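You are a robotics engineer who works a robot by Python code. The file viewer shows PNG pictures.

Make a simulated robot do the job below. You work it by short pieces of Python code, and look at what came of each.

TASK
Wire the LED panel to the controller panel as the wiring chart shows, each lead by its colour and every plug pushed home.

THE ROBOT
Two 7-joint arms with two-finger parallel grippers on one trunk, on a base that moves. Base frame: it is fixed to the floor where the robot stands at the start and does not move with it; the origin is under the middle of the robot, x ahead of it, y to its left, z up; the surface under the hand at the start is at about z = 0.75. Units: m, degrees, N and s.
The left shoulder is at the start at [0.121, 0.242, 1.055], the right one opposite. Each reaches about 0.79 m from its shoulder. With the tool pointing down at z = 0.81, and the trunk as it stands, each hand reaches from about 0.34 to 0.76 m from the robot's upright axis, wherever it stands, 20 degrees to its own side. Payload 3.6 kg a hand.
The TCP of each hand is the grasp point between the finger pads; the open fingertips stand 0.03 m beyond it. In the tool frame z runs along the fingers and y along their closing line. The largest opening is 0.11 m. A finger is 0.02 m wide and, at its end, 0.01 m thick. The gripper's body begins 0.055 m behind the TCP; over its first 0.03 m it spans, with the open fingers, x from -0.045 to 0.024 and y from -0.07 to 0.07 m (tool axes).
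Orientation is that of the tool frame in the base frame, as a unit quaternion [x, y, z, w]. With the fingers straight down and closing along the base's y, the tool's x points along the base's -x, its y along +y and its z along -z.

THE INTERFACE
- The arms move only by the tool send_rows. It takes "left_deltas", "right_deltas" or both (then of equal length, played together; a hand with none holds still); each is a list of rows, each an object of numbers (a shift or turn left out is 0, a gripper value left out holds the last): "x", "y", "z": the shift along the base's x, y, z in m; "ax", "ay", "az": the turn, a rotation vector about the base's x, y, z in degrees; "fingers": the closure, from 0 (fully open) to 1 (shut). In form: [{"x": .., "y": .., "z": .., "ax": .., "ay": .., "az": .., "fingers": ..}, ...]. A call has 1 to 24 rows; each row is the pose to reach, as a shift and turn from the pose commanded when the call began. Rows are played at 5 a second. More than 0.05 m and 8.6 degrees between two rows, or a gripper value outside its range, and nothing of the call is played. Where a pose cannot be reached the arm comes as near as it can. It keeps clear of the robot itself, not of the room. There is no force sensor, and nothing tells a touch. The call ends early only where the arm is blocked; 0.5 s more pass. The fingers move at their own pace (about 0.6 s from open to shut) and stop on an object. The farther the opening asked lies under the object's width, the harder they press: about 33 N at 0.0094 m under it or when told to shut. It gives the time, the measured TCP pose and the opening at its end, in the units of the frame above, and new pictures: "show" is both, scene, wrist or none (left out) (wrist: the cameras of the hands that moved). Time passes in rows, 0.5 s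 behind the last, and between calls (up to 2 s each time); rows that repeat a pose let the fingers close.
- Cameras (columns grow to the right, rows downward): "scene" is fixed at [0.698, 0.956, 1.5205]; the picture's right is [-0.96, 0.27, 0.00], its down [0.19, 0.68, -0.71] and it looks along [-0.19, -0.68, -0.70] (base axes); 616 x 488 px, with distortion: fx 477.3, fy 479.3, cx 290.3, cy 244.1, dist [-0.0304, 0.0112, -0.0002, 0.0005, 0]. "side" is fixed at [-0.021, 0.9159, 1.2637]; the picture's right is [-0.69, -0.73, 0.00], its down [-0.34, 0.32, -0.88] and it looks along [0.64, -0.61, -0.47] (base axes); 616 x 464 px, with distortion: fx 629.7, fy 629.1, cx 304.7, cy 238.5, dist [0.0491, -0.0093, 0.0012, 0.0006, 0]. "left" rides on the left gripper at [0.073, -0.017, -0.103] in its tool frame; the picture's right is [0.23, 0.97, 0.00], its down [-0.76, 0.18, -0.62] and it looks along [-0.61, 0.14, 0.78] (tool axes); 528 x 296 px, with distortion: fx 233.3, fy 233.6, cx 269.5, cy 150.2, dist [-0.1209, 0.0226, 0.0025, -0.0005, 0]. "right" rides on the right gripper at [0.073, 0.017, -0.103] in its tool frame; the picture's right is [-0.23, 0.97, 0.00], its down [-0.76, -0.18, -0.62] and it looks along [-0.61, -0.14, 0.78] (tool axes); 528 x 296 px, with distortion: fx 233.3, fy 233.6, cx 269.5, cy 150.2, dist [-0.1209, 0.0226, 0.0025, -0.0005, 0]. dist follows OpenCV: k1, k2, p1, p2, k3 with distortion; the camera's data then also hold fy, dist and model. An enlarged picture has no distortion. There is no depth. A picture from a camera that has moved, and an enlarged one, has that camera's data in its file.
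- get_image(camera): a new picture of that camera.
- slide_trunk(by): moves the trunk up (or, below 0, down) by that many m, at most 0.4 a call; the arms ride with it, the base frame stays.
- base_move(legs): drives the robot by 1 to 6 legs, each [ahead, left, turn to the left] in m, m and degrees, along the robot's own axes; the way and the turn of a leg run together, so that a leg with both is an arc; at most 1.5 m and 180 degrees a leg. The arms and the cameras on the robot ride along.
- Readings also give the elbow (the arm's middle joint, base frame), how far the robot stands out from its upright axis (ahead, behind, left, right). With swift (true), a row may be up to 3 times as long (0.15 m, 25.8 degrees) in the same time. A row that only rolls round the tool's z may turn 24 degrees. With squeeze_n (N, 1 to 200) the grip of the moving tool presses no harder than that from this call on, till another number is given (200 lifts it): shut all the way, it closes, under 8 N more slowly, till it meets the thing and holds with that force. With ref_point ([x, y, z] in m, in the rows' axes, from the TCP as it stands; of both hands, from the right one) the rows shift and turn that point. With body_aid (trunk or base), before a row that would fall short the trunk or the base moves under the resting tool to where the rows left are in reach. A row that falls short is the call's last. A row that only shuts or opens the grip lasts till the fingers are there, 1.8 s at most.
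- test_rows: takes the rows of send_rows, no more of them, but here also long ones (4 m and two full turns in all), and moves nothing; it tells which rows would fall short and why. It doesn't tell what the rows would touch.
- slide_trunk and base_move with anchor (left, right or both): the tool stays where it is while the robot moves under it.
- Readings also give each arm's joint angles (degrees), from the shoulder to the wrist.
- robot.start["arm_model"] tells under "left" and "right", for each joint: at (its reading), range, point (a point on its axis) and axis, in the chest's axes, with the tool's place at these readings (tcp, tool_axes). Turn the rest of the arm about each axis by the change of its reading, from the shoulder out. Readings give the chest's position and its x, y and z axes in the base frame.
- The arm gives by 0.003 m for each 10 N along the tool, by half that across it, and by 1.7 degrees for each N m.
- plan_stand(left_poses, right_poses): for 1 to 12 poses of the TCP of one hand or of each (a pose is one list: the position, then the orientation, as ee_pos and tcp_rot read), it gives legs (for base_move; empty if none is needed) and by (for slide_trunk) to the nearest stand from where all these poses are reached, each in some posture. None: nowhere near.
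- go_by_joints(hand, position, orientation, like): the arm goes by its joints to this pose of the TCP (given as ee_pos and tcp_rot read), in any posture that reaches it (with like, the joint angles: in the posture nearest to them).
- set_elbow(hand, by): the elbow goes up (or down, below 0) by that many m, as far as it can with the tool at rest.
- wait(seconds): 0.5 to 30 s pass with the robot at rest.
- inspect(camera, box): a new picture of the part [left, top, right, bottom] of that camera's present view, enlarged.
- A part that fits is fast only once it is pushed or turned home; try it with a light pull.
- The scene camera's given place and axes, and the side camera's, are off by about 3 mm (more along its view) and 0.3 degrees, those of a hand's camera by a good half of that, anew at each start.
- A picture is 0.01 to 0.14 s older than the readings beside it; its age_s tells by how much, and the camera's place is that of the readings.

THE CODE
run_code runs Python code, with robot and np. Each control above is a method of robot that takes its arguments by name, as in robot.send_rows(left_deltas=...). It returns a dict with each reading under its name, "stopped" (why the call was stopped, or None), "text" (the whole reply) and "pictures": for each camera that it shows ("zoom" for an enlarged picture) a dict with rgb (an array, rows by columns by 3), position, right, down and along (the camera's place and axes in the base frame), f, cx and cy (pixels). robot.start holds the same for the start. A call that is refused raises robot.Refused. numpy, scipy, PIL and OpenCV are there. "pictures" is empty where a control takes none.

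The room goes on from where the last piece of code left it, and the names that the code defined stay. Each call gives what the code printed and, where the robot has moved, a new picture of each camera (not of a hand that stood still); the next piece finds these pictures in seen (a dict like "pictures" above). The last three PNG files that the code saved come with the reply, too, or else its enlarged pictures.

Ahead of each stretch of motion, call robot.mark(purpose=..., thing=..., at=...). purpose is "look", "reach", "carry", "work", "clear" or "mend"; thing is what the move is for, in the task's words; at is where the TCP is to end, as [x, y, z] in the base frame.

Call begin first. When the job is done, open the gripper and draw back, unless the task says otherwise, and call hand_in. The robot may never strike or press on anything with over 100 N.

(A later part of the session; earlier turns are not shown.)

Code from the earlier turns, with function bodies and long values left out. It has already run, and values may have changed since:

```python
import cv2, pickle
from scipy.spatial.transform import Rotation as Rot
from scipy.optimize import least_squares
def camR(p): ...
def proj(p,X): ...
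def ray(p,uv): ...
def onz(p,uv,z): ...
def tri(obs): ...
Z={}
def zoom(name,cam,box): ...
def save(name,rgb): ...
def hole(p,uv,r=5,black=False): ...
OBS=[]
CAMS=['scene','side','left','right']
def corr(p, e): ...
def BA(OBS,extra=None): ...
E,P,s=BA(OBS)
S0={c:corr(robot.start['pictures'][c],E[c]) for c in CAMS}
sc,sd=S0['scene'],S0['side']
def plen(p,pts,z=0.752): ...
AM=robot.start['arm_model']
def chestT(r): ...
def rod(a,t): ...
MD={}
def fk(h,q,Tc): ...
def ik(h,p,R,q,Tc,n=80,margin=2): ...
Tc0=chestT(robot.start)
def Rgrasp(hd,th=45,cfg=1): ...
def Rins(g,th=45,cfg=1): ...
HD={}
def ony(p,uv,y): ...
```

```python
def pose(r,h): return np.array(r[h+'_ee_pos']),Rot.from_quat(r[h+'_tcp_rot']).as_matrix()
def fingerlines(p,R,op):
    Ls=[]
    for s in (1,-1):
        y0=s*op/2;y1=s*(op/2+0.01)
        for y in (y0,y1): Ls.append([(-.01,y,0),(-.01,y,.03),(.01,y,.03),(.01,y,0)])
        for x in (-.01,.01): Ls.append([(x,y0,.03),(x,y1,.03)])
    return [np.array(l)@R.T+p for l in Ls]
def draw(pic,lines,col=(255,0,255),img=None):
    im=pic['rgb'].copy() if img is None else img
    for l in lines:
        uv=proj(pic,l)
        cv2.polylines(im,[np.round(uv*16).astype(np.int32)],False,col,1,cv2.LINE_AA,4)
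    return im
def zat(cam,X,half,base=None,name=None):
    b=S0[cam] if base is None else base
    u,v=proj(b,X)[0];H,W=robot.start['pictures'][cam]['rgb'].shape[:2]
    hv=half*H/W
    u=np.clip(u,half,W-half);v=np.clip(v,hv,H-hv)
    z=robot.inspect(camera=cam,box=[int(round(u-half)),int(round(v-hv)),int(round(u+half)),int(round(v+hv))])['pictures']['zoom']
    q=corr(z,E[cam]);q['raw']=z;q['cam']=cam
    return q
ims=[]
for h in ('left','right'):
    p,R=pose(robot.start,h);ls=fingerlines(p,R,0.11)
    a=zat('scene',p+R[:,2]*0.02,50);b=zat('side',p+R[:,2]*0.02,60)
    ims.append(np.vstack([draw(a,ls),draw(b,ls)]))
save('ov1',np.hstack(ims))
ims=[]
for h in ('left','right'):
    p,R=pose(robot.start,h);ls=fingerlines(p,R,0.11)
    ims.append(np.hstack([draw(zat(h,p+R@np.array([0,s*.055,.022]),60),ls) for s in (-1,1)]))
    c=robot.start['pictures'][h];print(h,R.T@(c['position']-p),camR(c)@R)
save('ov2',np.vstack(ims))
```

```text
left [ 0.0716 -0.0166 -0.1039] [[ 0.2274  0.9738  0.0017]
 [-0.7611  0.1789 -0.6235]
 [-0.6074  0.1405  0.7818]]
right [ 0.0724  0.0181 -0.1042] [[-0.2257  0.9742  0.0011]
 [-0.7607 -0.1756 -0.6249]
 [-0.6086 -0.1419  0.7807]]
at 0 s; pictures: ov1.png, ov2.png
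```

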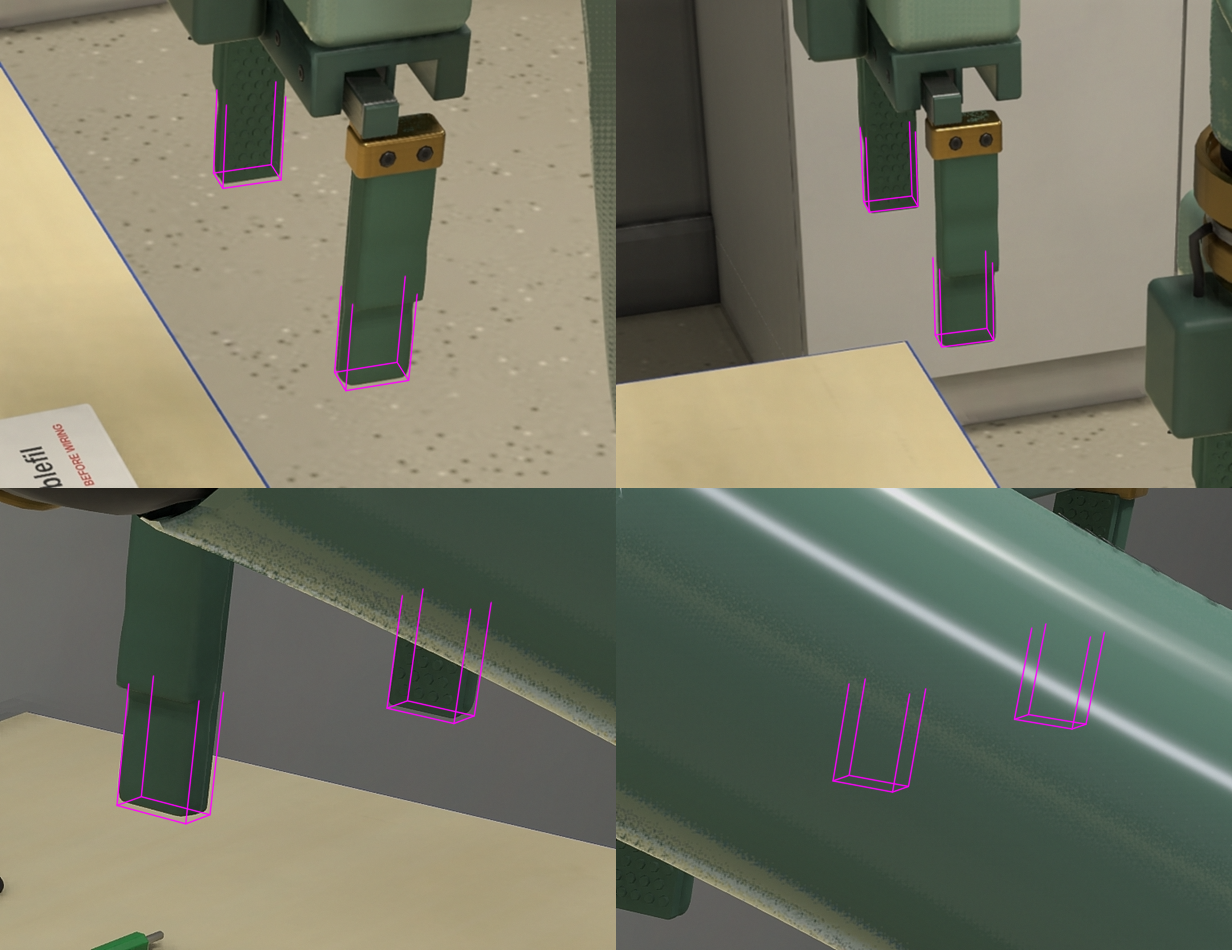

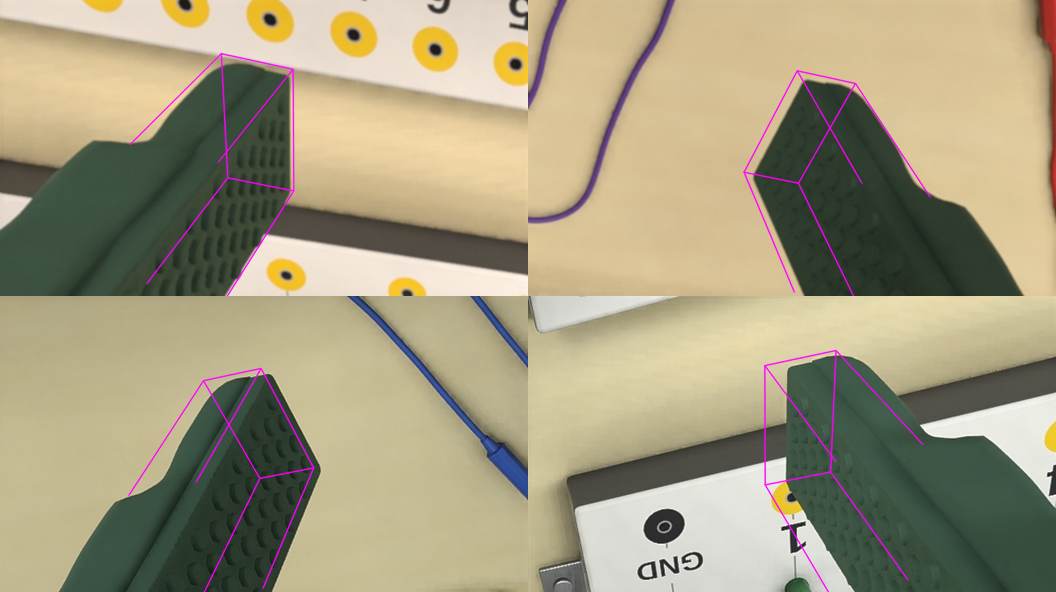

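```python
def standT(x,y,psi,dz=0):
    T=np.eye(4);T[:3,:3]=Rot.from_euler('z',psi,degrees=True).as_matrix();T[:3,3]=[x,y,dz];return T@Tc0
S0G=0.021
def grasp_pose(front,hd,th,cfg=1,s0=S0G,zc=0.751):
    R=Rgrasp(hd,th,cfg);u=np.array([np.cos(np.radians(hd)),np.sin(np.radians(hd)),0])
    corner=np.array([front[0],front[1],0])-u*s0;corner[2]=zc
    p=corner-R@np.array([-cfg*0.01,0,0.03])
    tip=np.array([front[0],front[1],0.756])+u*0.016
    return p,R,R.T@(tip-p)
def ins_pose(sock,g,th,tipT,cfg=1,h=0.0):
    R=Rins(g,th,cfg);return sock+np.array([0,0,h])-R@tipT,R
rs=np.random.RandomState(0)
def sols(h,p,R,Tc,n=40):
    out=[]
    for i in range(n):
        q=np.array([rs.uniform(20,165),rs.uniform(0,100),rs.uniform(-140,20),rs.uniform(30,130),rs.uniform(-160,160),rs.choice([-1,1])*rs.uniform(30,150),rs.uniform(-170,170)])
        q,ok=ik(h,p,R,q,Tc,60)
        if ok: out.append(np.r_[q,fk(h,q,Tc)[2][3]*100])
    return np.array(out)
def show(h,p,R,Tc,lab):
    s=sols(h,p,R,Tc);print(lab,len(s))
    if len(s)==0: return
    for sg in (1,-1):
        t=s[s[:,5]*sg>0]
        if len(t):
            t=t[np.argsort(-t[:,9])]
            for i in sorted({0,len(t)//2,len(t)-1}): print('   ',np.round(t[i]).astype(int))
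TR=standT(0.05,-0.04,45)
for k in ['bluB','grnA','blkB']:
    p,R,tT=grasp_pose(P[k+'f'],HD[k],42);show('right',p,R,TR,k)
for k,g in [('C5',80),('L8',70),('CG',120)]:
    p,R=ins_pose(P[k],g,42,tT);show('right',p,R,TR,k)
print(tT)
```

```text
bluB 0
grnA 32
    [124  23 145  79 -42  51 112  60  -3 112]
    [ 46  73 -40  79 161 151  72  57 -28  97]
    [ 45  20  39  79  73 137  22  51 -10  82]
    [-49 145 -21  79 142 -63 -23  61  -9 114]
    [ 107   76 -120   79  110 -124    8   59  -26  104]
    [  39   28   29   79   24 -154  -34   51  -15   82]
blkB 29
    [ 103   68 -136   37  -21   85 -137   60  -23  103]
    [  67   70  -63   37  -66   90 -125   58  -25   98]
    [  50   55    7   37 -131  113 -128   57  -22   93]
    [ 105   67 -143   38 -147  -85   91   60  -23  103]
    [ 63  69 -53  38 162 -92 110  58 -25  98]
    [  72   37   73   38   57 -143  125   59  -13   93]
C5 0
L8 32
    [ 138   59 -145  129 -153   39 -117   60  -20  113]
    [  78   70  -75  129 -149   63 -154   59  -24  100]
    [ 32   0  11 129 150 137 105  39  -5  76]
    [-33 130  21 129  33 -32 101  59 -16 117]
    [ 78  70 -75 129  65 -63  60  59 -24 100]
    [  35  -13   20  129   68 -145   19   35    1   78]
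CG 32
    [-11 145 -49 135  33  51 -12  54 -18 126]
    [ 104   -5  107  135   12  162 -102   53    9  103]
    [ -40   50   55  135 -102   97   86   39  -41   94]
    [   5  135  -51  135 -146  -39 -147   51  -25  125]
    [ 71 118 -85 135 146 -52 -74  44 -40 113]
    [ -12   33   49  135  152 -139   -5   37  -33   83]
[ 0.0185 -0.      0.0542]
at 0 s; pictures: none, as the robot has not moved
```

```python
def ik_el(h,p,R,Tc,sg,q0=None):
    # solution with a natural (outward, raised) elbow
    s=sols(h,p,R,Tc,30)
    if len(s)==0: return None
    s=s[(s[:,5]*sg>0)&(s[:,2]<-40)&(s[:,2]>-135)&(s[:,0]>30)]
    if len(s)==0: return None
    return s[np.argsort(s[:,2])][[0,len(s)//2,-1]]
TR=standT(0.0,0.0,35)
def rep(h,p,R,Tc,lab):
    for sg in (1,-1):
        s=ik_el(h,p,R,Tc,sg);print(lab,sg,None if s is None else [list(map(int,np.round(x))) for x in s])
for k in ['bluB','grnB','grnA']:
    p,R,tT=grasp_pose(P[k+'f'],HD[k],42);rep('right',p,R,TR,k)
for k,g in [('C5',70),('C5',100),('L8',45),('L8',90),('C7',110)]:
    p,R=ins_pose(P[k],g,42,tT);rep('right',p,R,TR,k+' g%d'%g)
r=robot.test_rows(right_deltas=[dict(x=0.1,y=-0.1,z=-0.1,az=-90),dict(x=0.1,y=-0.1,z=-0.1,az=-170)]);print(r)
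r=robot.test_rows(right_deltas=[dict(x=0.1,y=-0.1,z=-0.1,az=90),dict(x=0.1,y=-0.1,z=-0.1,az=179)]);print(r)
```

```text
bluB 1 [[55, 108, -86, 132, 162, 41, 97, 38, -40, 111], [55, 108, -86, 132, 162, 41, 97, 38, -40, 111], [31, 110, -68, 132, 153, 43, 111, 40, -38, 114]]
bluB -1 [[112, 115, -128, 132, 27, -43, -99, 32, -43, 103], [62, 108, -91, 132, 5, -40, -65, 37, -41, 110], [39, 109, -73, 132, -3, -42, -52, 40, -39, 113]]
grnB 1 [[100, 63, -110, 71, -161, 125, 95, 52, -25, 103], [70, 62, -63, 71, 162, 146, 71, 51, -26, 97], [59, 58, -44, 71, 141, 157, 55, 50, -26, 94]]
grnB -1 [[109, 61, -125, 71, 110, -117, 0, 53, -24, 105], [89, 64, -94, 71, 104, -132, 5, 52, -26, 101], [71, 62, -64, 71, 100, -146, 8, 51, -26, 97]]
grnA 1 [[103, 53, -121, 52, -146, 113, 94, 54, -20, 103], [97, 55, -107, 52, -157, 119, 89, 54, -21, 101], [73, 53, -57, 52, 159, 137, 67, 52, -22, 95]]
grnA -1 [[85, 55, -82, 52, 93, -128, -10, 53, -22, 99], [72, 52, -54, 52, 80, -138, -10, 52, -21, 95], [67, 49, -40, 52, 72, -141, -13, 51, -21, 93]]
C5 g70 1 [[126, 54, -132, 139, -162, 51, -116, 53, -21, 111], [108, 60, -111, 139, -159, 60, -133, 53, -24, 105], [55, 56, -52, 139, -162, 84, -167, 49, -25, 92]]
C5 g70 -1 [[114, 59, -117, 139, 51, -58, 82, 53, -23, 107], [110, 60, -114, 139, 53, -59, 81, 53, -24, 106], [82, 62, -83, 139, 60, -70, 70, 52, -25, 99]]
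C5 g100 1 [[91, 66, -88, 127, -112, 49, 162, 52, -27, 102], [91, 66, -88, 127, -112, 49, 162, 52, -27, 102], [91, 66, -88, 127, -112, 49, 162, 52, -27, 102]]
C5 g100 -1 [[115, 64, -117, 127, 93, -35, 6, 52, -26, 107], [69, 64, -63, 127, 95, -61, 8, 50, -27, 97], [69, 64, -63, 127, 95, -61, 8, 50, -27, 97]]
L8 g45 1 [[127, 45, -131, 121, -157, 58, -104, 54, -17, 112], [96, 53, -93, 121, -162, 76, -131, 54, -20, 102], [96, 53, -93, 121, -162, 76, -131, 54, -20, 102]]
L8 g45 -1 [[129, 43, -134, 121, 53, -56, 109, 54, -16, 113], [100, 53, -98, 121, 60, -74, 93, 54, -20, 103], [66, 48, -57, 121, 62, -92, 80, 51, -20, 92]]
L8 g90 1 [[60, 51, -42, 105, -124, 75, 141, 50, -23, 92], [60, 51, -42, 105, -124, 75, 141, 50, -23, 92], [60, 51, -42, 105, -124, 75, 141, 50, -23, 92]]
L8 g90 -1 [[104, 60, -101, 105, 106, -42, -4, 53, -23, 104], [102, 60, -99, 105, 106, -43, -4, 53, -23, 104], [92, 60, -86, 105, 104, -49, -2, 53, -24, 101]]
C7 g110 1 [[127, 73, -129, 126, -79, 40, 128, 50, -31, 108], [90, 77, -88, 126, -91, 52, 129, 49, -32, 103], [59, 74, -53, 126, -99, 62, 128, 48, -32, 99]]
C7 g110 -1 [[87, 77, -85, 126, 116, -52, -23, 49, -32, 103], [68, 75, -64, 126, 115, -58, -20, 48, -32, 100], [61, 74, -55, 126, 114, -61, -19, 48, -32, 99]]
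{'stopped': None, 'text': 'every row is in reach', 'every row is in reach': '', 'pictures': {}}
{'stopped': None, 'text': 'right hand would fall short: row 1, 2 (row 1: joint 7 at its end (1 is at the shoulder); short by 0.121 m and 63.0 degrees; another posture of the arm reaches the last pose; with body_aid the robot looks for a place from which the rows are in reach)', 'right hand would fall short': 'row 1, 2 (row 1: joint 7 at its end (1 is at the shoulder); short by 0.121 m and 63.0 degrees; another posture of the arm reaches the last pose; with body_aid the robot looks for a place from which the rows are in reach)', 'pictures': {}}
at 0 s; pictures: scene, side
```

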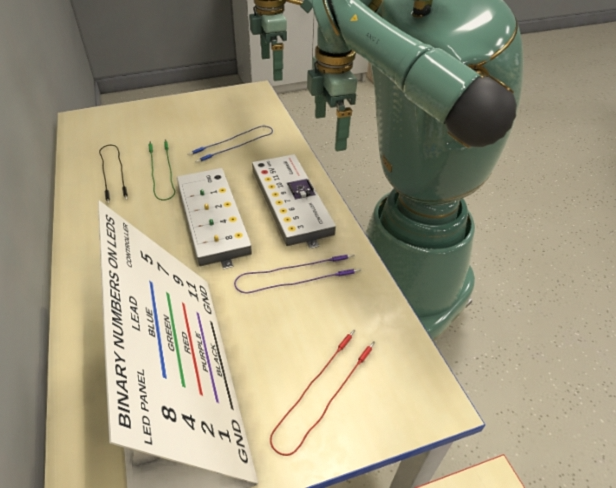

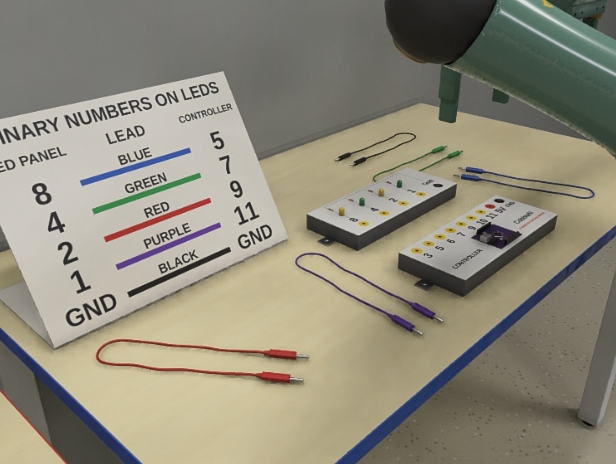

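```python
from scipy.interpolate import BSpline
CMD={};FING={'left':0.0,'right':0.0};LAST={'r':robot.start};STANDING=[]
def fo(op): return float(np.clip(1-op/0.11,0,1))
def quat(R): return [float(x) for x in Rot.from_matrix(R).as_quat()]
def ang(Ra,Rb): return np.degrees(np.linalg.norm(Rot.from_matrix(Ra@Rb.T).as_rotvec()))
def spline(h,keys,v=0.042,w=7.8,ease=(2,3),start=None,f0=None):
    """keys: control poses (p,R,fingers); ends are met exactly, the rest is rounded"""
    p0,R0=CMD[h] if start is None else start
    K=[(p0,R0,FING[h] if f0 is None else f0)]+list(keys);V=[];ql=None
    for p,R,f in K:
        q=Rot.from_matrix(R).as_quat()
        if ql is not None and q@ql<0:q=-q
        ql=q;V.append(np.r_[p,q,f])
    V=np.array(V);n=len(V);k=min(2,n-1)
    t=np.r_[np.zeros(k),np.linspace(0,1,n-k+1),np.ones(k)]
    D=BSpline(t,V,k)(np.linspace(0,1,600));Rs=Rot.from_quat(D[:,3:7])
    ds=np.maximum(np.linalg.norm(np.diff(D[:,:3],axis=0),axis=1)/v,np.degrees((Rs[1:]*Rs[:-1].inv()).magnitude())/w)+1e-9
    s=np.r_[0,np.cumsum(ds)];N=1
    while True:
        i=np.arange(N);sp=np.minimum(1,np.minimum((i+1)/(ease[0]+1),(N-i)/(ease[1]+1)))
        if sp.sum()>=s[-1]:break
        N+=1
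    ss=np.cumsum(sp)/sp.sum()*s[-1]
    O=np.array([np.interp(ss,s,D[:,j]) for j in range(8)]).T
    return [(o[:3],Rot.from_quat(o[3:7]).as_matrix(),float(np.clip(o[7],0,1))) for o in O]
def rows(h,ps):
    p0,R0=CMD[h];out=[]
    for p,R,f in ps:
        d=p-p0;a=np.degrees(Rot.from_matrix(R@R0.T).as_rotvec())
        out.append(dict(x=float(d[0]),y=float(d[1]),z=float(d[2]),ax=float(a[0]),ay=float(a[1]),az=float(a[2]),fingers=float(f)))
    return out
def test(h,ps):
    if len(ps)>24: ps=[ps[int(round(i))] for i in np.linspace(0,len(ps)-1,24)]
    return robot.test_rows(**{h+'_deltas':rows(h,ps)})['text']
def state(h,r=None):
    r=r or LAST['r'];p,R=pose(r,h)
    s='t %.1f %s pos %s'%(r['t'],h,p)
    if h in CMD: s+=' meas-cmd mm %s deg %s'%(np.round((p-CMD[h][0])*1000,1),np.round(np.degrees(Rot.from_matrix(R@CMD[h][1].T).as_rotvec()),2))
    print(s,'open',r[h+'_opening'],'q',r[h+'_joint angles'],'stopped',r['stopped'])
def play(h,ps,**kw):
    for i in range(0,len(ps),24):
        ch=ps[i:i+24];r=robot.send_rows(**{h+'_deltas':rows(h,ch)},**kw);LAST['r']=r
        CMD[h]=(ch[-1][0].copy(),ch[-1][1].copy());FING[h]=ch[-1][2]
        if r['stopped'] or 'short' in r['text']: print('!!',r['text']);state(h);raise RuntimeError('stopped')
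    state(h);return r
def goj(h,p,R,like=None):
    kw={} if like is None else {'like':[float(x) for x in like]}
    r=robot.go_by_joints(hand=h,position=[float(x) for x in p],orientation=quat(R),**kw);LAST['r']=r;CMD[h]=(np.array(p),R.copy());state(h);return r
def mark(pu,th,at): robot.mark(purpose=pu,thing=th,at=[round(float(x),4) for x in at])
UP=np.array([0,0,1.])
TH=42
gp,gR,tipT=grasp_pose(P['bluBf'],HD['bluB'],TH)
pre=gp+UP*0.07
mark('reach','blue lead, first plug',pre)
r=robot.base_move(legs=[[0.0,-0.03,35]]);LAST['r']=r;print(r['text'])
Tc=chestT(r);rep('right',pre,gR,Tc,'pre');rep('right',gp,gR,Tc,'grasp')
```

```text
t: 2.1
left_ee_pos: [0.2277, 0.3764, 1.0524]
left_tcp_rot: [-0.303, 0.953, -0.001, 0.001]
left_opening: 0.1102
left_joint angles: [145.6, 50.6, -97.4, 120.9, 163.9, -119.9, 111.6]
left_elbow: [-0.019, 0.523, 1.191]
right_ee_pos: [0.4398, 0.1425, 1.0455]
right_tcp_rot: [-0.303, 0.953, 0.0, -0.001]
right_opening: 0.11
right_joint angles: [140.8, 31.7, -96.7, 108.6, -95.5, 112.4, -141.1]
right_elbow: [0.5186, -0.1346, 1.2091]
trunk travel left (down, up): [-0.174, 0.589]
robot x, y, heading: [0.009, -0.0299, 35.4]
stands out: [0.509, 0.316, 0.529, 0.443]
chest position: [0.0944, 0.0313, 1.0608]
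chest axes: [[0.783, 0.5537, -0.2835], [-0.5773, 0.8165, 0.0003], [0.2316, 0.1635, 0.959]]
pre 1 [[116, 118, -116, 142, -162, 58, 42, 32, -46, 102], [116, 118, -116, 142, -162, 58, 42, 32, -46, 102], [116, 118, -116, 142, -162, 58, 42, 32, -46, 102]]
pre -1 [[116, 118, -116, 142, 49, -58, -106, 32, -46, 102], [88, 114, -97, 142, 39, -50, -93, 34, -45, 108], [45, 117, -66, 142, 19, -43, -65, 38, -42, 116]]
grasp 1 [[53, 105, -83, 135, 162, 48, 94, 40, -42, 110], [38, 106, -71, 135, 159, 49, 100, 42, -41, 111], [32, 107, -66, 135, 157, 49, 103, 42, -41, 112]]
grasp -1 [[116, 113, -133, 135, 25, -50, -93, 34, -45, 102], [91, 107, -114, 135, 16, -48, -78, 37, -44, 106], [58, 105, -87, 135, 8, -48, -63, 40, -43, 110]]
at 2 s; pictures: scene, right, left, side
```

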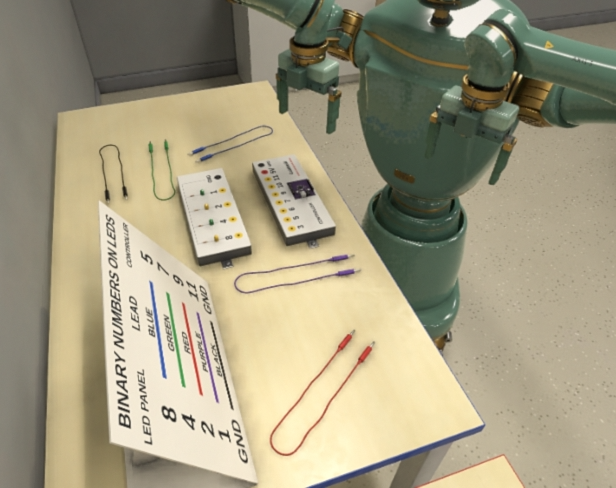

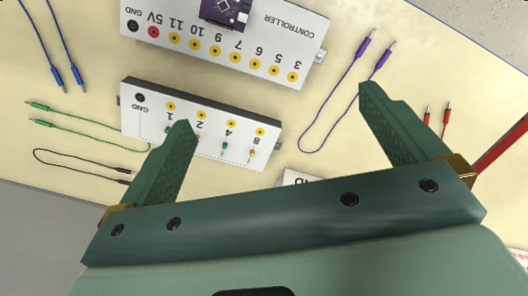

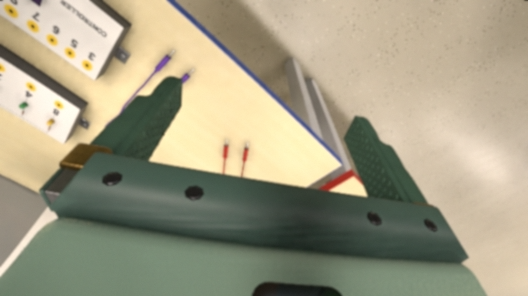

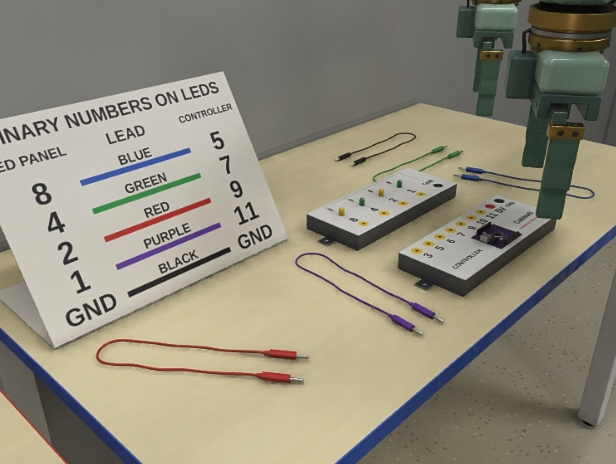

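```python
def handpts(h,op=0.11):
    sy=0.017 if h=='right' else -0.017
    pts=[(x,s*(op/2+d),0.03) for x in(-.01,.01) for s in(1,-1) for d in(0,.01)]
    pts+=[(x,y,z) for x in(-.024,.024) for y in np.linspace(-.055,.055,7) for z in(-.055,-.085)]
    pts+=[(-.045,y,z) for y in(-.035,0,.035) for z in(-.06,-.09,-.13)]
    pts+=[(x,sy+y,z) for x,z in[(.064,-.112),(.083,-.095),(.1,-.115),(.08,-.135)] for y in(-.015,.015)]
    pts+=[(.05*np.cos(a),.05*np.sin(a),z) for a in np.linspace(0,6.28,8) for z in(-.15,-.19,-.23)]
    return np.array(pts)
def height(X):
    x,y=X[:,0],X[:,1];xs=x+0.046*(y-0.07);H=np.full(len(X),0.75)
    H[(xs>0.39)&(xs<0.514)&(y>-.083)&(y<.227)]=0.783
    H[(xs>0.39)&(xs<0.46)&(y>0.02)&(y<.12)]=0.797
    H[(xs>0.589)&(xs<0.713)&(y>-.075)&(y<.235)]=0.783
    H[(xs>0.65)&(xs<0.675)&(y>0.01)&(y<.2)]=0.80
    m=(y>0.26)&(y<0.72)&(x>0.67)&(x<0.9);H[m]=np.maximum(H[m],np.minimum(1.03,0.76+(x[m]-0.67)*1.8))
    for k in STANDING: H[np.linalg.norm(X[:,:2]-P[k][:2],axis=1)<0.012]=0.83
    return H
def clear(h,ps):
    out=[]
    for p,R,f in ps:
        X=handpts(h,0.11*(1-f))@R.T+p;out.append(int(1000*np.min(X[:,2]-height(X))))
    return out
pre=gp+np.array([0.05,0.01,0.11])
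q0=np.array(LAST['r']['right_joint angles'])
q1,ok=ik('right',pre,gR,[95,100,-105,130,35,-55,-90],Tc);print(q1,ok)
ps=[fk('right',q0+(q1-q0)*t,Tc)[:2]+(0,) for t in np.linspace(0,1,11)]
print(clear('right',ps));print(np.array([p[0] for p in ps]))
```

```text
[  97.7693  109.1507  -92.2449  134.0842   59.3868  -55.8947 -106.1997] True
[233, 191, 181, 208, 234, 258, 262, 232, 186, 140, 110]
[[ 0.4407  0.1427  1.0462]
 [ 0.4262  0.1459  1.0351]
 [ 0.416   0.1522  1.0413]
 [ 0.4219  0.1589  1.0607]
 [ 0.4512  0.1605  1.0832]
 [ 0.5029  0.1504  1.096 ]
 [ 0.5675  0.1225  1.0888]
 [ 0.6296  0.0737  1.0577]
 [ 0.6729  0.0052  1.0063]
 [ 0.6849 -0.0771  0.9453]
 [ 0.6612 -0.1643  0.8884]]
at 2 s; pictures: none, as the robot has not moved
```

```python
mark('reach','blue lead, first plug',gp)
r=goj('right',pre,gR,q1);print(r['text'])
def tnow(): return LAST['r']
def handpic(h):
    r=robot.get_image(camera=h);z=r['pictures'][h];q=corr(z,E[h]);q['raw']=z;return q
def zh(h,X,half):
    return zat(h,X,half,base=handpic(h))
def pluglines(front,a,tipl=0.016):
    a=np.array(a,float)/np.linalg.norm(a);e1=np.cross(a,[0.3,0.1,1]);e1/=np.linalg.norm(e1);e2=np.cross(a,e1)
    c=lambda o,r:np.array([o+r*(np.cos(t)*e1+np.sin(t)*e2) for t in np.linspace(0,2*np.pi,17)])
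    return [c(front,.0062),c(front-a*.034,.0062),c(front+a*tipl,.002),np.array([front+a*tipl,front-a*.042])]
def uh(hd): return np.array([np.cos(np.radians(hd)),np.sin(np.radians(hd)),0])
ls=pluglines(P['bluBf'],uh(HD['bluB']))+pluglines(P['bluAf'],uh(HD['bluA']))
a=zh('right',P['bluBf'],70);save('ov1',draw(a,ls))
p,R=pose(r,'right');c=a['raw'];print(R.T@(c['position']-p))
fl=fingerlines(*CMD['right'],0.11)
save('ov2',np.hstack([draw(zat('scene',pre,50),fl)[:462],draw(zat('side',pre,60),fl)]))
```

```text
t 5.8 right pos [ 0.6612 -0.1643  0.8878] meas-cmd mm [-0.1 -0.  -0.7] deg [ 0.11 -0.11 -0.  ] open 0.11 q [89.5, 108.9, -86.0, 133.7, 57.2, -53.3, -103.8] stopped None
t: 5.8
left_ee_pos: [0.2277, 0.3762, 1.0526]
left_tcp_rot: [-0.303, 0.953, -0.001, 0.001]
left_opening: 0.1102
left_joint angles: [145.4, 50.6, -97.4, 120.9, 163.8, -119.8, 111.6]
left_elbow: [-0.0184, 0.5226, 1.1922]
right_ee_pos: [0.6612, -0.1643, 0.8878]
right_tcp_rot: [0.898, 0.162, 0.401, -0.073]
right_opening: 0.11
right_joint angles: [89.5, 108.9, -86.0, 133.7, 57.2, -53.3, -103.8]
right_elbow: [0.3667, -0.4444, 1.0778]
trunk travel left (down, up): [-0.174, 0.589]
robot x, y, heading: [0.0089, -0.0298, 35.3]
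stands out: [0.498, 0.316, 0.53, 0.609]
chest position: [0.092, 0.0298, 1.0604]
chest axes: [[0.7839, 0.5531, -0.2823], [-0.5765, 0.8171, 0.0001], [0.2307, 0.1627, 0.9593]]
[ 0.0723  0.0181 -0.1036]
at 6 s; pictures: scene, right, side, ov1.png, ov2.png
```

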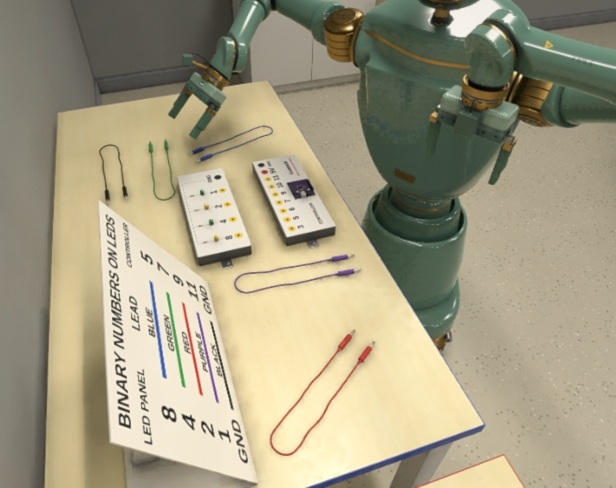

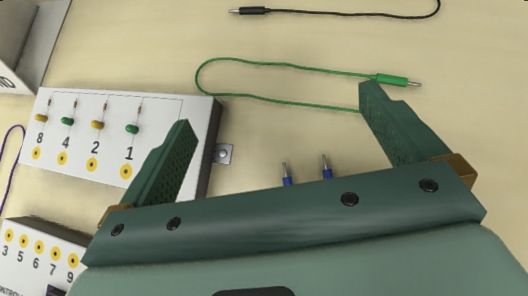

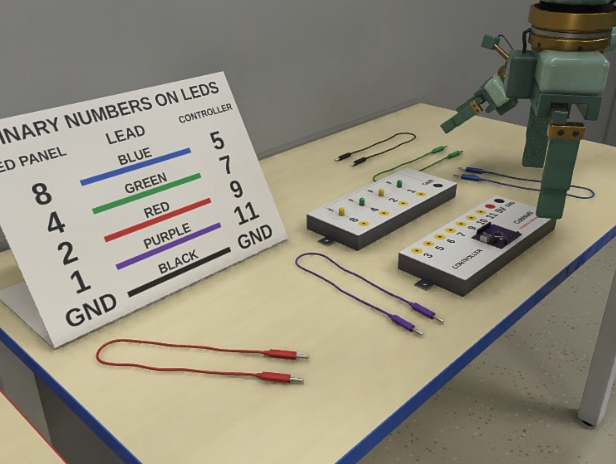

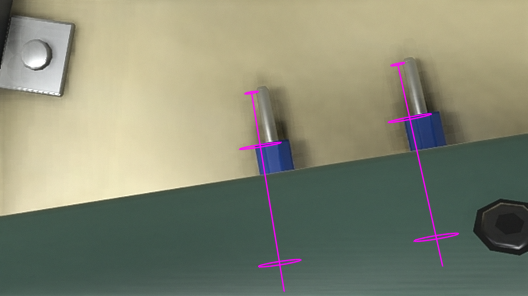

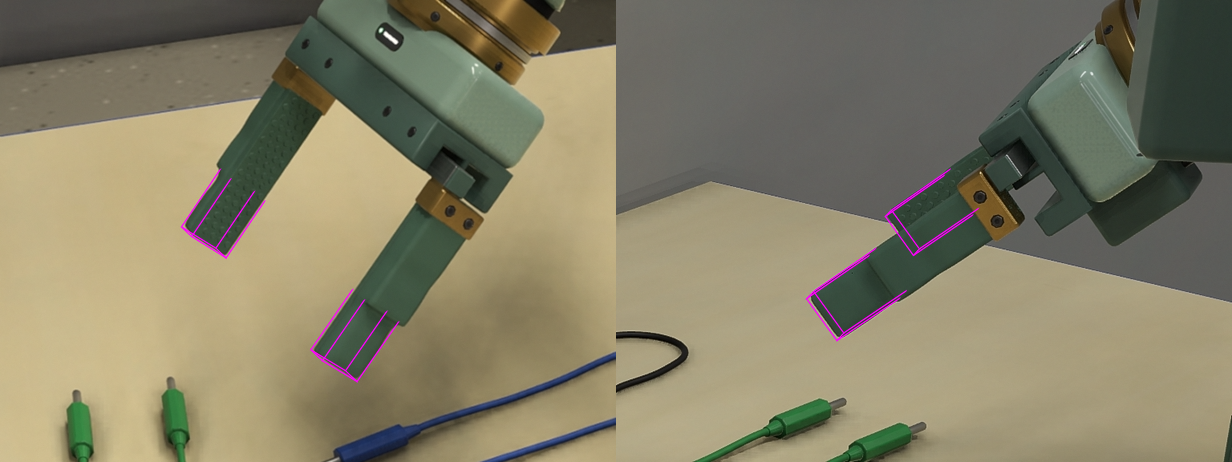

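```python
def grid(pic,step=50):
    im=pic['rgb'].copy() if isinstance(pic,dict) else pic.copy()
    H,W=im.shape[:2]
    for x in range(0,W,step): cv2.line(im,(x,0),(x,6),(255,0,0),1);cv2.putText(im,str(x),(x+1,16),0,0.33,(255,0,0),1)
    for y in range(step,H,step): cv2.line(im,(0,y),(6,y),(255,0,0),1);cv2.putText(im,str(y),(8,y+4),0,0.33,(255,0,0),1)
    return im
V1={}
p,R=pose(LAST['r'],'right');V1pose=(p,R)
V1['f-']=zh('right',p+R@np.array([0,-.055,.025]),50);V1['f+']=zh('right',p+R@np.array([0,.055,.025]),50)
V1['led']=zh('right',P['L2'],80);V1['blu']=a;V1['blk']=zh('right',P['blkBt'],60);V1['grn']=zh('right',P['grnAt'],60)
save('ov1',np.vstack([np.hstack([V1['f-']['rgb'],V1['f+']['rgb']]),np.hstack([V1['led']['rgb'],V1['blu']['rgb']]),np.hstack([V1['blk']['rgb'],V1['grn']['rgb']])]))
V1['sc']=zat('scene',pre,50);V1['sd']=zat('side',pre,51)
save('ov2',np.hstack([V1['sc']['rgb'][:462],V1['sd']['rgb']]))
```

```text
at 6 s; pictures: ov1.png, ov2.png
```

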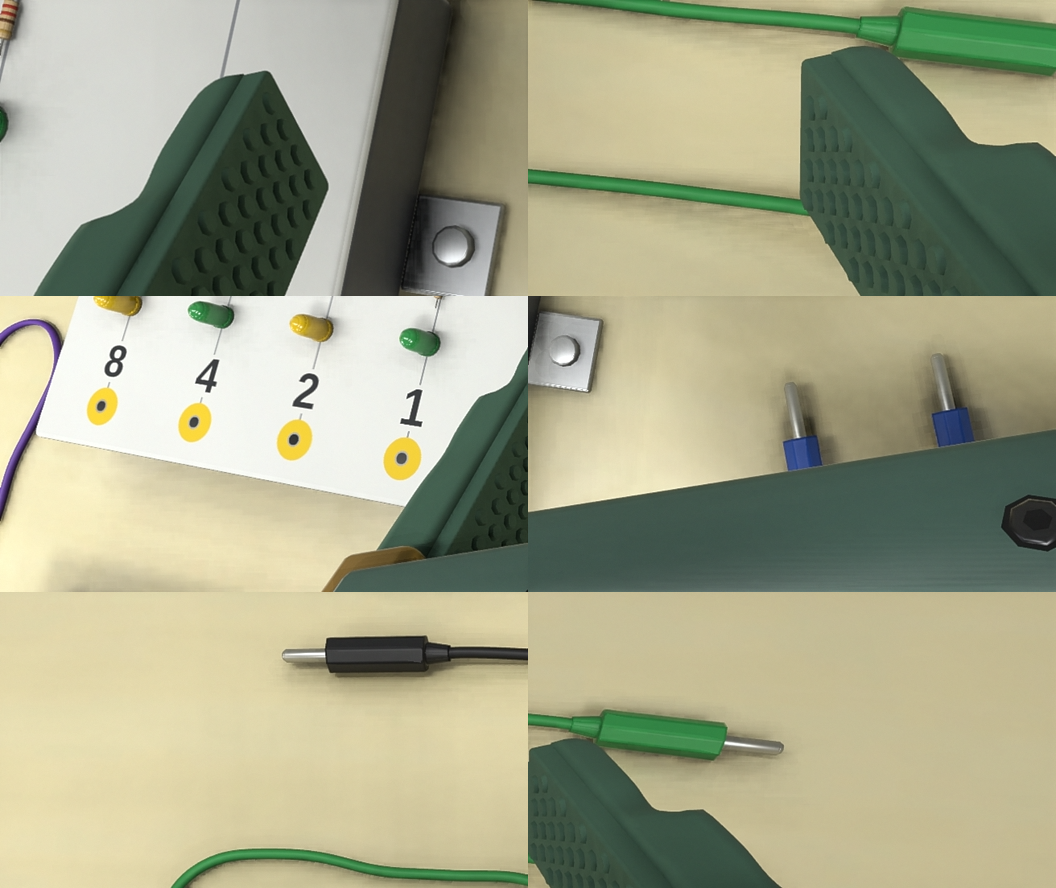

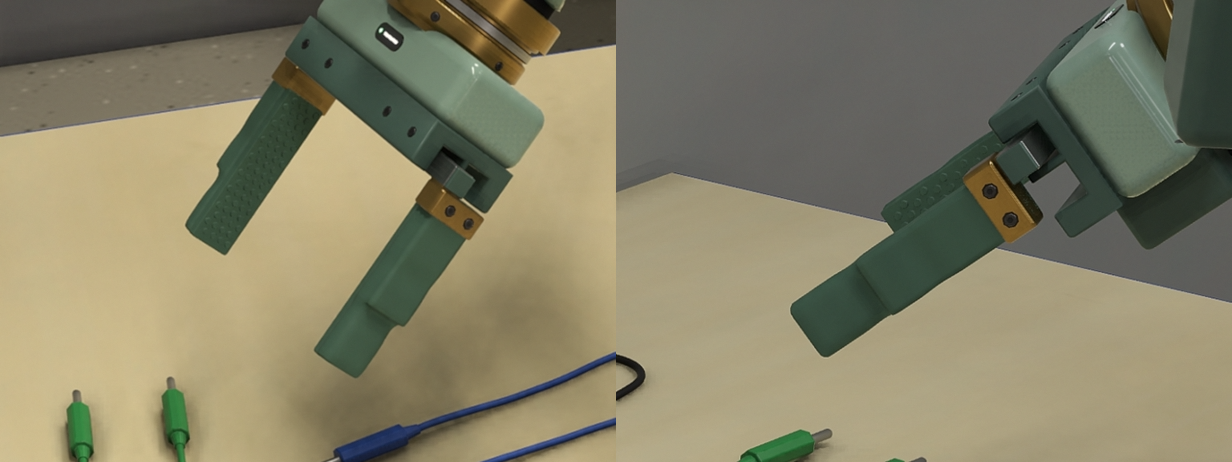

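```python
def add(name,pic,cam,uv,sg): OBS.append((name,cam,pic['raw'],np.array(uv,float),sg))
for k,uv in {'L8':(101,109),'L4':(194,126),'L2':(294,143),'L1':(401,162)}.items(): add(k,V1['led'],'right',hole(V1['led'],uv,7),0.5)
for k,im,uv in [('bluBt','blu',(262,87)),('bluBf','blu',(272,141)),('bluAt','blu',(410,58)),('bluAf','blu',(422,113)),('blkBt','blk',(283,64)),('blkBf','blk',(327,63)),('blkBr','blk',(427,62)),('grnAt','grn',(255,156)),('grnAf','grn',(197,149)),('grnAr','grn',(74,135))]: add(k,V1[im],'right',uv,1.5)
def intool(raw,p,R):
    q=dict(raw);q['position']=R.T@(np.array(raw['position'])-p)
    q['right'],q['down'],q['along']=camR(raw)@R;return q
FOBS=[('right',intool(V1[im]['raw'],*V1pose),np.array([x,y,0.03]),np.array(uv,float)) for im,x,y,uv in [('f-',.01,-.055,(267,70)),('f-',-.01,-.055,(329,186)),('f+',.01,.055,(273,61)),('f+',-.01,.055,(271,199))]]
SIG={'scene':[.003,.003,.005]+[np.radians(.3)]*3,'side':[.003,.003,.005]+[np.radians(.3)]*3,'left':[.002,.002,.003]+[np.radians(.25)]*3,'right':[.002,.002,.003]+[np.radians(.25)]*3}
def BA2(OBS,FOBS):
    names=sorted({o[0] for o in OBS});ix={n:i for i,n in enumerate(names)}
    X0=np.array([P[n] if n in P else tri([(o[2],o[3]) for o in OBS if o[0]==n])[0] for n in names])
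    groups={}
    for o in OBS: groups.setdefault((o[1],id(o[2])),[]).append(o)
    vk=lambda o:(o[1],)+tuple(np.round(o[2]['position'],4))
    views=sorted({vk(o) for o in OBS if o[1] in('left','right')});nv=len(views)
    def f(x):
        E=x[:24].reshape(4,6);W=x[24:24+6*nv].reshape(-1,6);X=x[24+6*nv:].reshape(-1,3);r=[]
        for (c,_),g in groups.items():
            e=E[CAMS.index(c)]
            if c in('left','right'): e=e+W[views.index(vk(g[0]))]
            q=corr(g[0][2],e)
            r.append(((proj(q,X[[ix[o[0]] for o in g]])-np.array([o[3] for o in g]))/np.array([o[4] for o in g])[:,None]).ravel())
        for c,pic,Xk,uv in FOBS:
            d=np.linalg.norm(Xk-pic['position'])
            r.append((proj(corr(pic,E[CAMS.index(c)]),Xk)[0]-uv)/(0.0008*pic['f']/d))
        for i,c in enumerate(CAMS): r.append(E[i]/np.array(SIG[c]))
        r.append((W/np.array([.0007]*3+[np.radians(.1)]*3)).ravel())
        zs=X[[ix[n] for n in names if n[0] in 'CL'],2];r.append((zs-zs.mean())/0.0002)
        zs=X[[ix[n] for n in names if n[:3] in('red','pur','blu','grn','blk')],2];r.append((zs-zs.mean())/0.0004)
        return np.concatenate(r)
    s=least_squares(f,np.r_[np.concatenate([E[c] for c in CAMS]),np.zeros(6*nv),X0.ravel()],x_scale=0.001,loss='soft_l1')
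    print('rms',np.sqrt(np.mean(s.fun**2)));print(views,'\n',s.x[24:24+6*nv].reshape(-1,6)*[1e3,1e3,1e3,57.3,57.3,57.3])
    E2=dict(zip(CAMS,s.x[:24].reshape(4,6)))
    for c in CAMS: print(c,E2[c][:3]*1000,np.degrees(E2[c][3:]))
    return E2,dict(zip(names,s.x[24+6*nv:].reshape(-1,3)))
E2,P2=BA2(OBS,FOBS)
for k in ['C5','CG','L8','LG','bluBf','redAf','blkAf']: print(k,P2[k],(P2[k]-P[k])*1000)
fl=fingerlines(*V1pose,0.11)
save('ov2',np.hstack([draw(corr(V1['sc']['raw'],E2['scene']),fl)[:462],draw(corr(V1['sd']['raw'],E2['side']),fl)]))
save('ov1',np.hstack([draw(corr(V1[k]['raw'],E2['right']),fl) for k in('f-','f+')]))
```

```text
rms 0.45224074059678454
[('left', np.float64(0.3394), np.float64(0.1877), np.float64(1.1557)), ('right', np.float64(0.3781), np.float64(-0.0923), np.float64(1.1501)), ('right', np.float64(0.6405), np.float64(-0.1915), np.float64(1.0107))] 
 [[-0.0359  0.0183  0.081   0.0005  0.0105  0.0041]
 [ 1.1295 -0.0276  0.1756  0.0128  0.0487  0.0563]
 [ 0.5694  0.4449 -0.3591 -0.0041  0.0143 -0.0748]]
scene [-1.1362  1.7066 -3.1438] [-0.211  -0.0124 -0.0645]
side [ 1.7338 -0.7434 -0.9058] [ 0.0326 -0.2126  0.2061]
left [-0.2962  0.1494  1.6975] [0.0028 0.0674 0.0258]
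right [-2.5529 -0.708   1.1987] [ 0.2303 -0.0937 -0.1325]
C5 [0.4873 0.166  0.7812] [ 0.341  -0.5536 -1.8469]
CG [ 0.4976 -0.0578  0.7811] [ 0.5001 -1.0835 -1.8592]
L8 [0.6065 0.1875 0.7811] [ 0.5953 -0.4097 -1.9155]
LG [ 0.6169 -0.0364  0.7811] [ 0.7157 -0.855  -1.87  ]
bluBf [ 0.6467 -0.1629  0.754 ] [ 1.1528 -1.3998 -2.0551]
redAf [0.4506 0.4875 0.7542] [ 0.109   0.0892 -1.9791]
blkAf [ 0.8964 -0.0567  0.7541] [ 1.1262 -0.4404 -1.9812]
at 6 s; pictures: ov2.png, ov1.png
```

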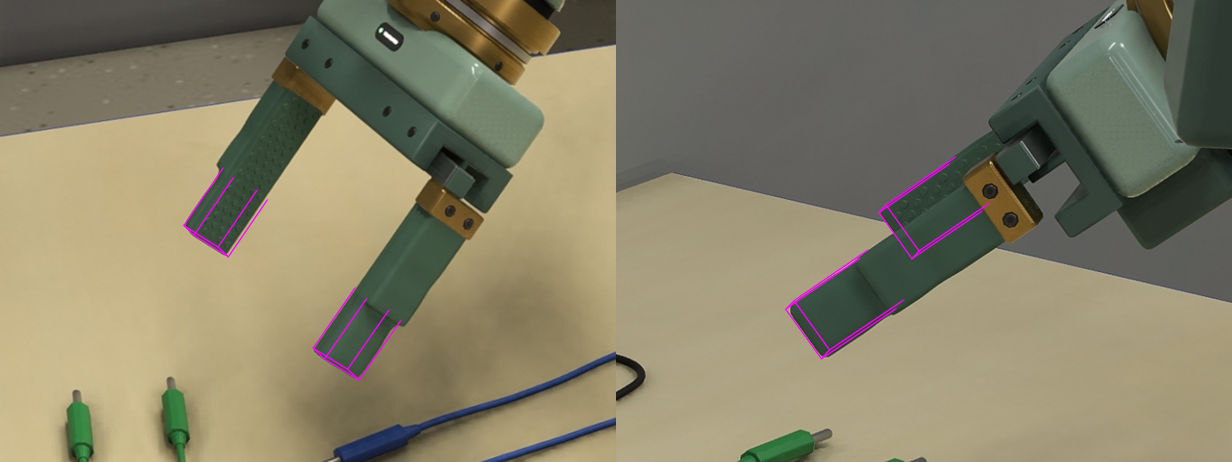

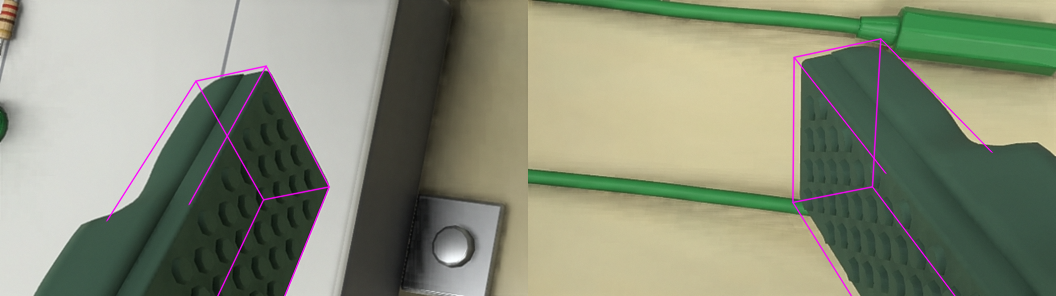

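```python
p,R=V1pose
for im,c,X,uv in [('sc','scene',(-.0097,.055,.0293),(224,255)),('sc','scene',(.0097,-.055,.0293),(314,350)),('sc','scene',(-.0097,-.063,.0293),(358,378)),('sd','side',(.0097,-.055,.0293),(174,308)),('sd','side',(-.0097,-.063,.0293),(209,358)),('sd','side',(.0097,.063,.0293),(265,211))]:
    FOBS.append((c,V1[im]['raw'],p+R@np.array(X),np.array(uv,float)))
E,P=BA2(OBS,FOBS)
S0={c:corr(robot.start['pictures'][c],E[c]) for c in CAMS}
ZP=np.mean([P[k][2] for k in P if k[0] in 'CL']);ZA=np.mean([P[k][2] for k in P if k[0] not in 'CL']);print(ZP,ZA)
def grasp_pose(front,hd,th=TH,cfg=1,s0=S0G,dz=-0.0050):
    R=Rgrasp(hd,th,cfg);u=uh(hd)
    corner=np.array([front[0],front[1],0])-u*s0;corner[2]=ZA+dz
    p=corner-R@np.array([-cfg*0.01,0,0.03])
    tip=np.array([front[0],front[1],ZA])+u*0.0165
    return p,R,R.T@(tip-p)
gp,gR,tipT=grasp_pose(P['bluBf'],HD['bluB'])
ps=spline('right',[(gp+[0.012,0,0.06],gR,fo(0.03)),(gp+UP*0.03,gR,fo(0.03)),(gp,gR,fo(0.03))],v=0.03,ease=(1,3))
print(len(ps),clear('right',ps),[round(x[2],2) for x in ps],test('right',ps))
```

```text
rms 0.5043602758885856
[('left', np.float64(0.3394), np.float64(0.1877), np.float64(1.1557)), ('right', np.float64(0.3781), np.float64(-0.0923), np.float64(1.1501)), ('right', np.float64(0.6405), np.float64(-0.1915), np.float64(1.0107))] 
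 [[-0.0605  0.0619  0.0491 -0.0022  0.0048  0.0085]
 [ 0.7891  0.0658  0.1478  0.0027  0.035   0.0604]
 [ 0.4387  0.641  -0.6319 -0.0031  0.0145 -0.0708]]
scene [-2.0126  0.4322 -2.7325] [-0.2097  0.0315 -0.0306]
side [ 1.4905 -2.0566 -0.3282] [ 0.0347 -0.1664  0.2345]
left [-0.5077  0.5201  0.9435] [-0.0136  0.0305  0.0541]
right [-2.4187 -0.5222  0.3476] [ 0.2254 -0.1024 -0.0871]
0.7824759990386035 0.7553421257906459
7 [101, 80, 60, 37, 19, 6, 0] [0.14, 0.41, 0.64, 0.73, 0.73, 0.73, 0.73] every row is in reach
at 6 s; pictures: scene, side
```

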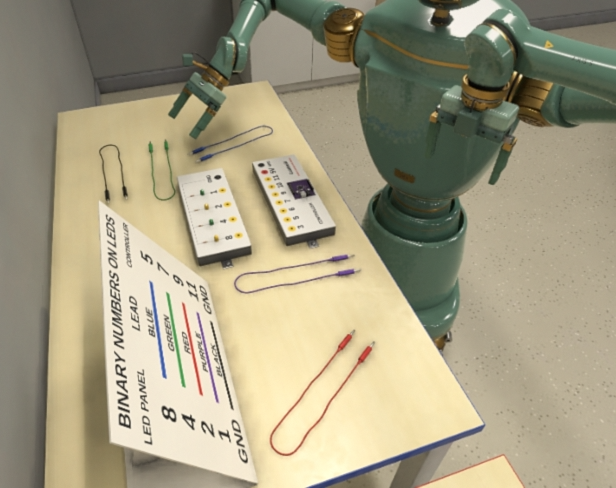

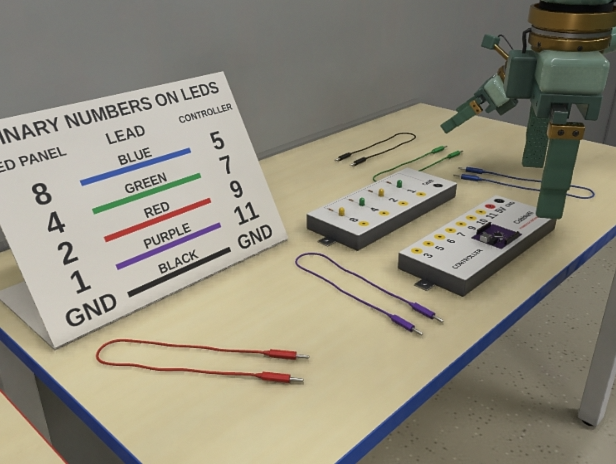

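```python
ps=spline('right',[(gp+[0.012,0,0.06],gR,fo(0.03)),(gp+UP*0.03,gR,fo(0.03)),(gp,gR,fo(0.03))],v=0.025,ease=(1,3),f0=fo(0.03))
r=play('right',ps)
def tri3(h,X,half=(26,30,60),lines=None,name='ov1'):
    v=dict(scene=zat('scene',X,half[0]),side=zat('side',X,half[1]));v[h]=zh(h,X,half[2])
    ims=[draw(v[k],lines) if lines else v[k]['rgb'] for k in ('scene','side',h)]
    big=cv2.resize(ims[2],None,fx=2,fy=2,interpolation=cv2.INTER_CUBIC)
    out=np.zeros((488+592,1232,3),np.uint8);out[:488,:616]=ims[0];out[:462,616:]=ims[1];out[488:,:1056]=big
    save(name,out);return v
v=tri3('right',P['bluBf']-uh(HD['bluB'])*0.015,(40,45,70))
```

```text
t 8.0 right pos [ 0.6117 -0.1745  0.7782] meas-cmd mm [-0.1  1.4  0.4] deg [-0.1  -0.1  -0.11] open 0.0297 q [92.3, 106.8, -115.2, 135.3, 17.1, -48.5, -78.4] stopped None
at 8 s; pictures: scene, right, side, ov1.png
```

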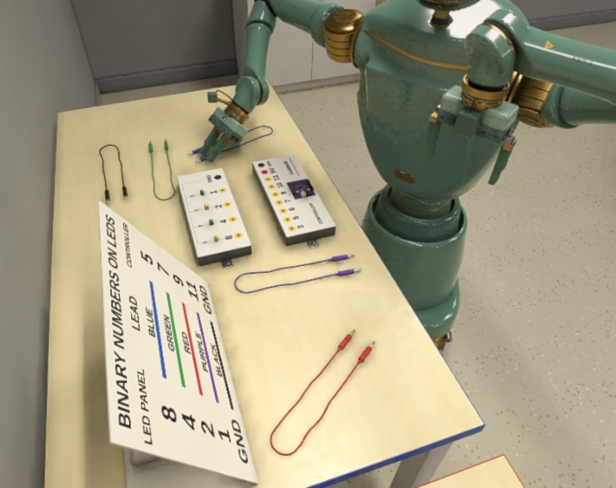

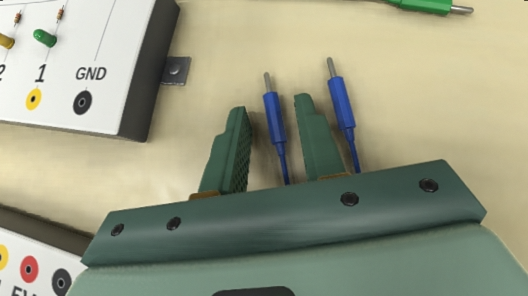

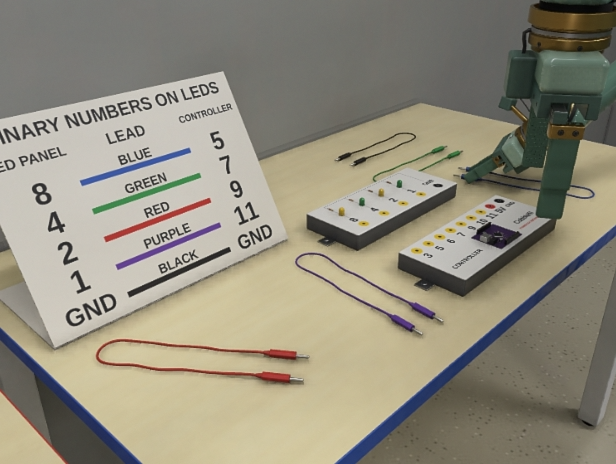

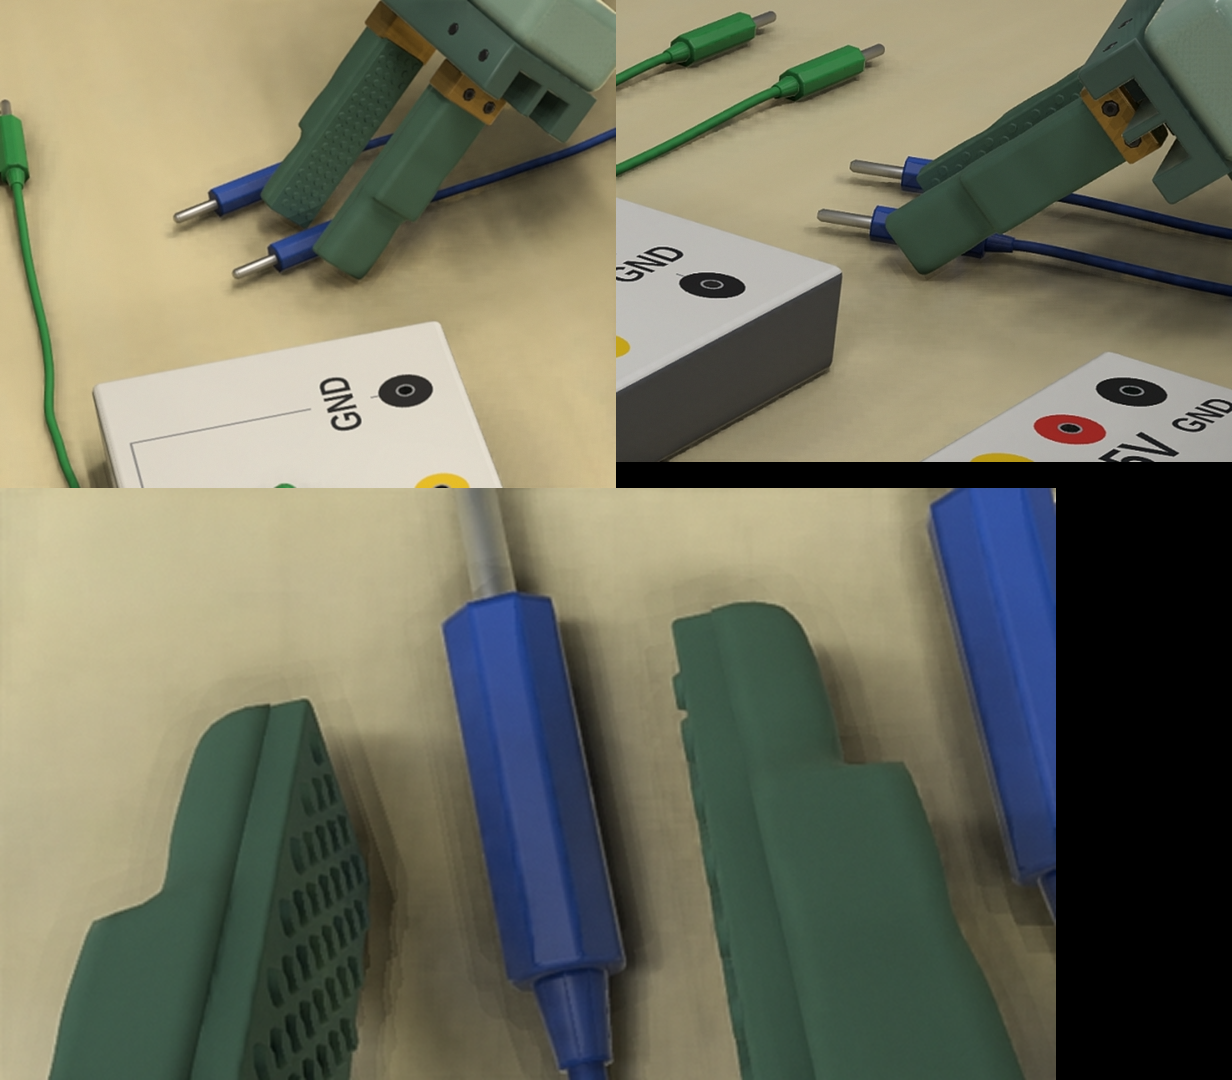

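```python
ls=fingerlines(gp,gR,0.0297)+pluglines(P['bluBf'],uh(HD['bluB']),0.0165)
v=tri3('right',P['bluBf']-uh(HD['bluB'])*0.012,(30,34,90),ls)
```

```text
at 8 s; pictures: ov1.png
```

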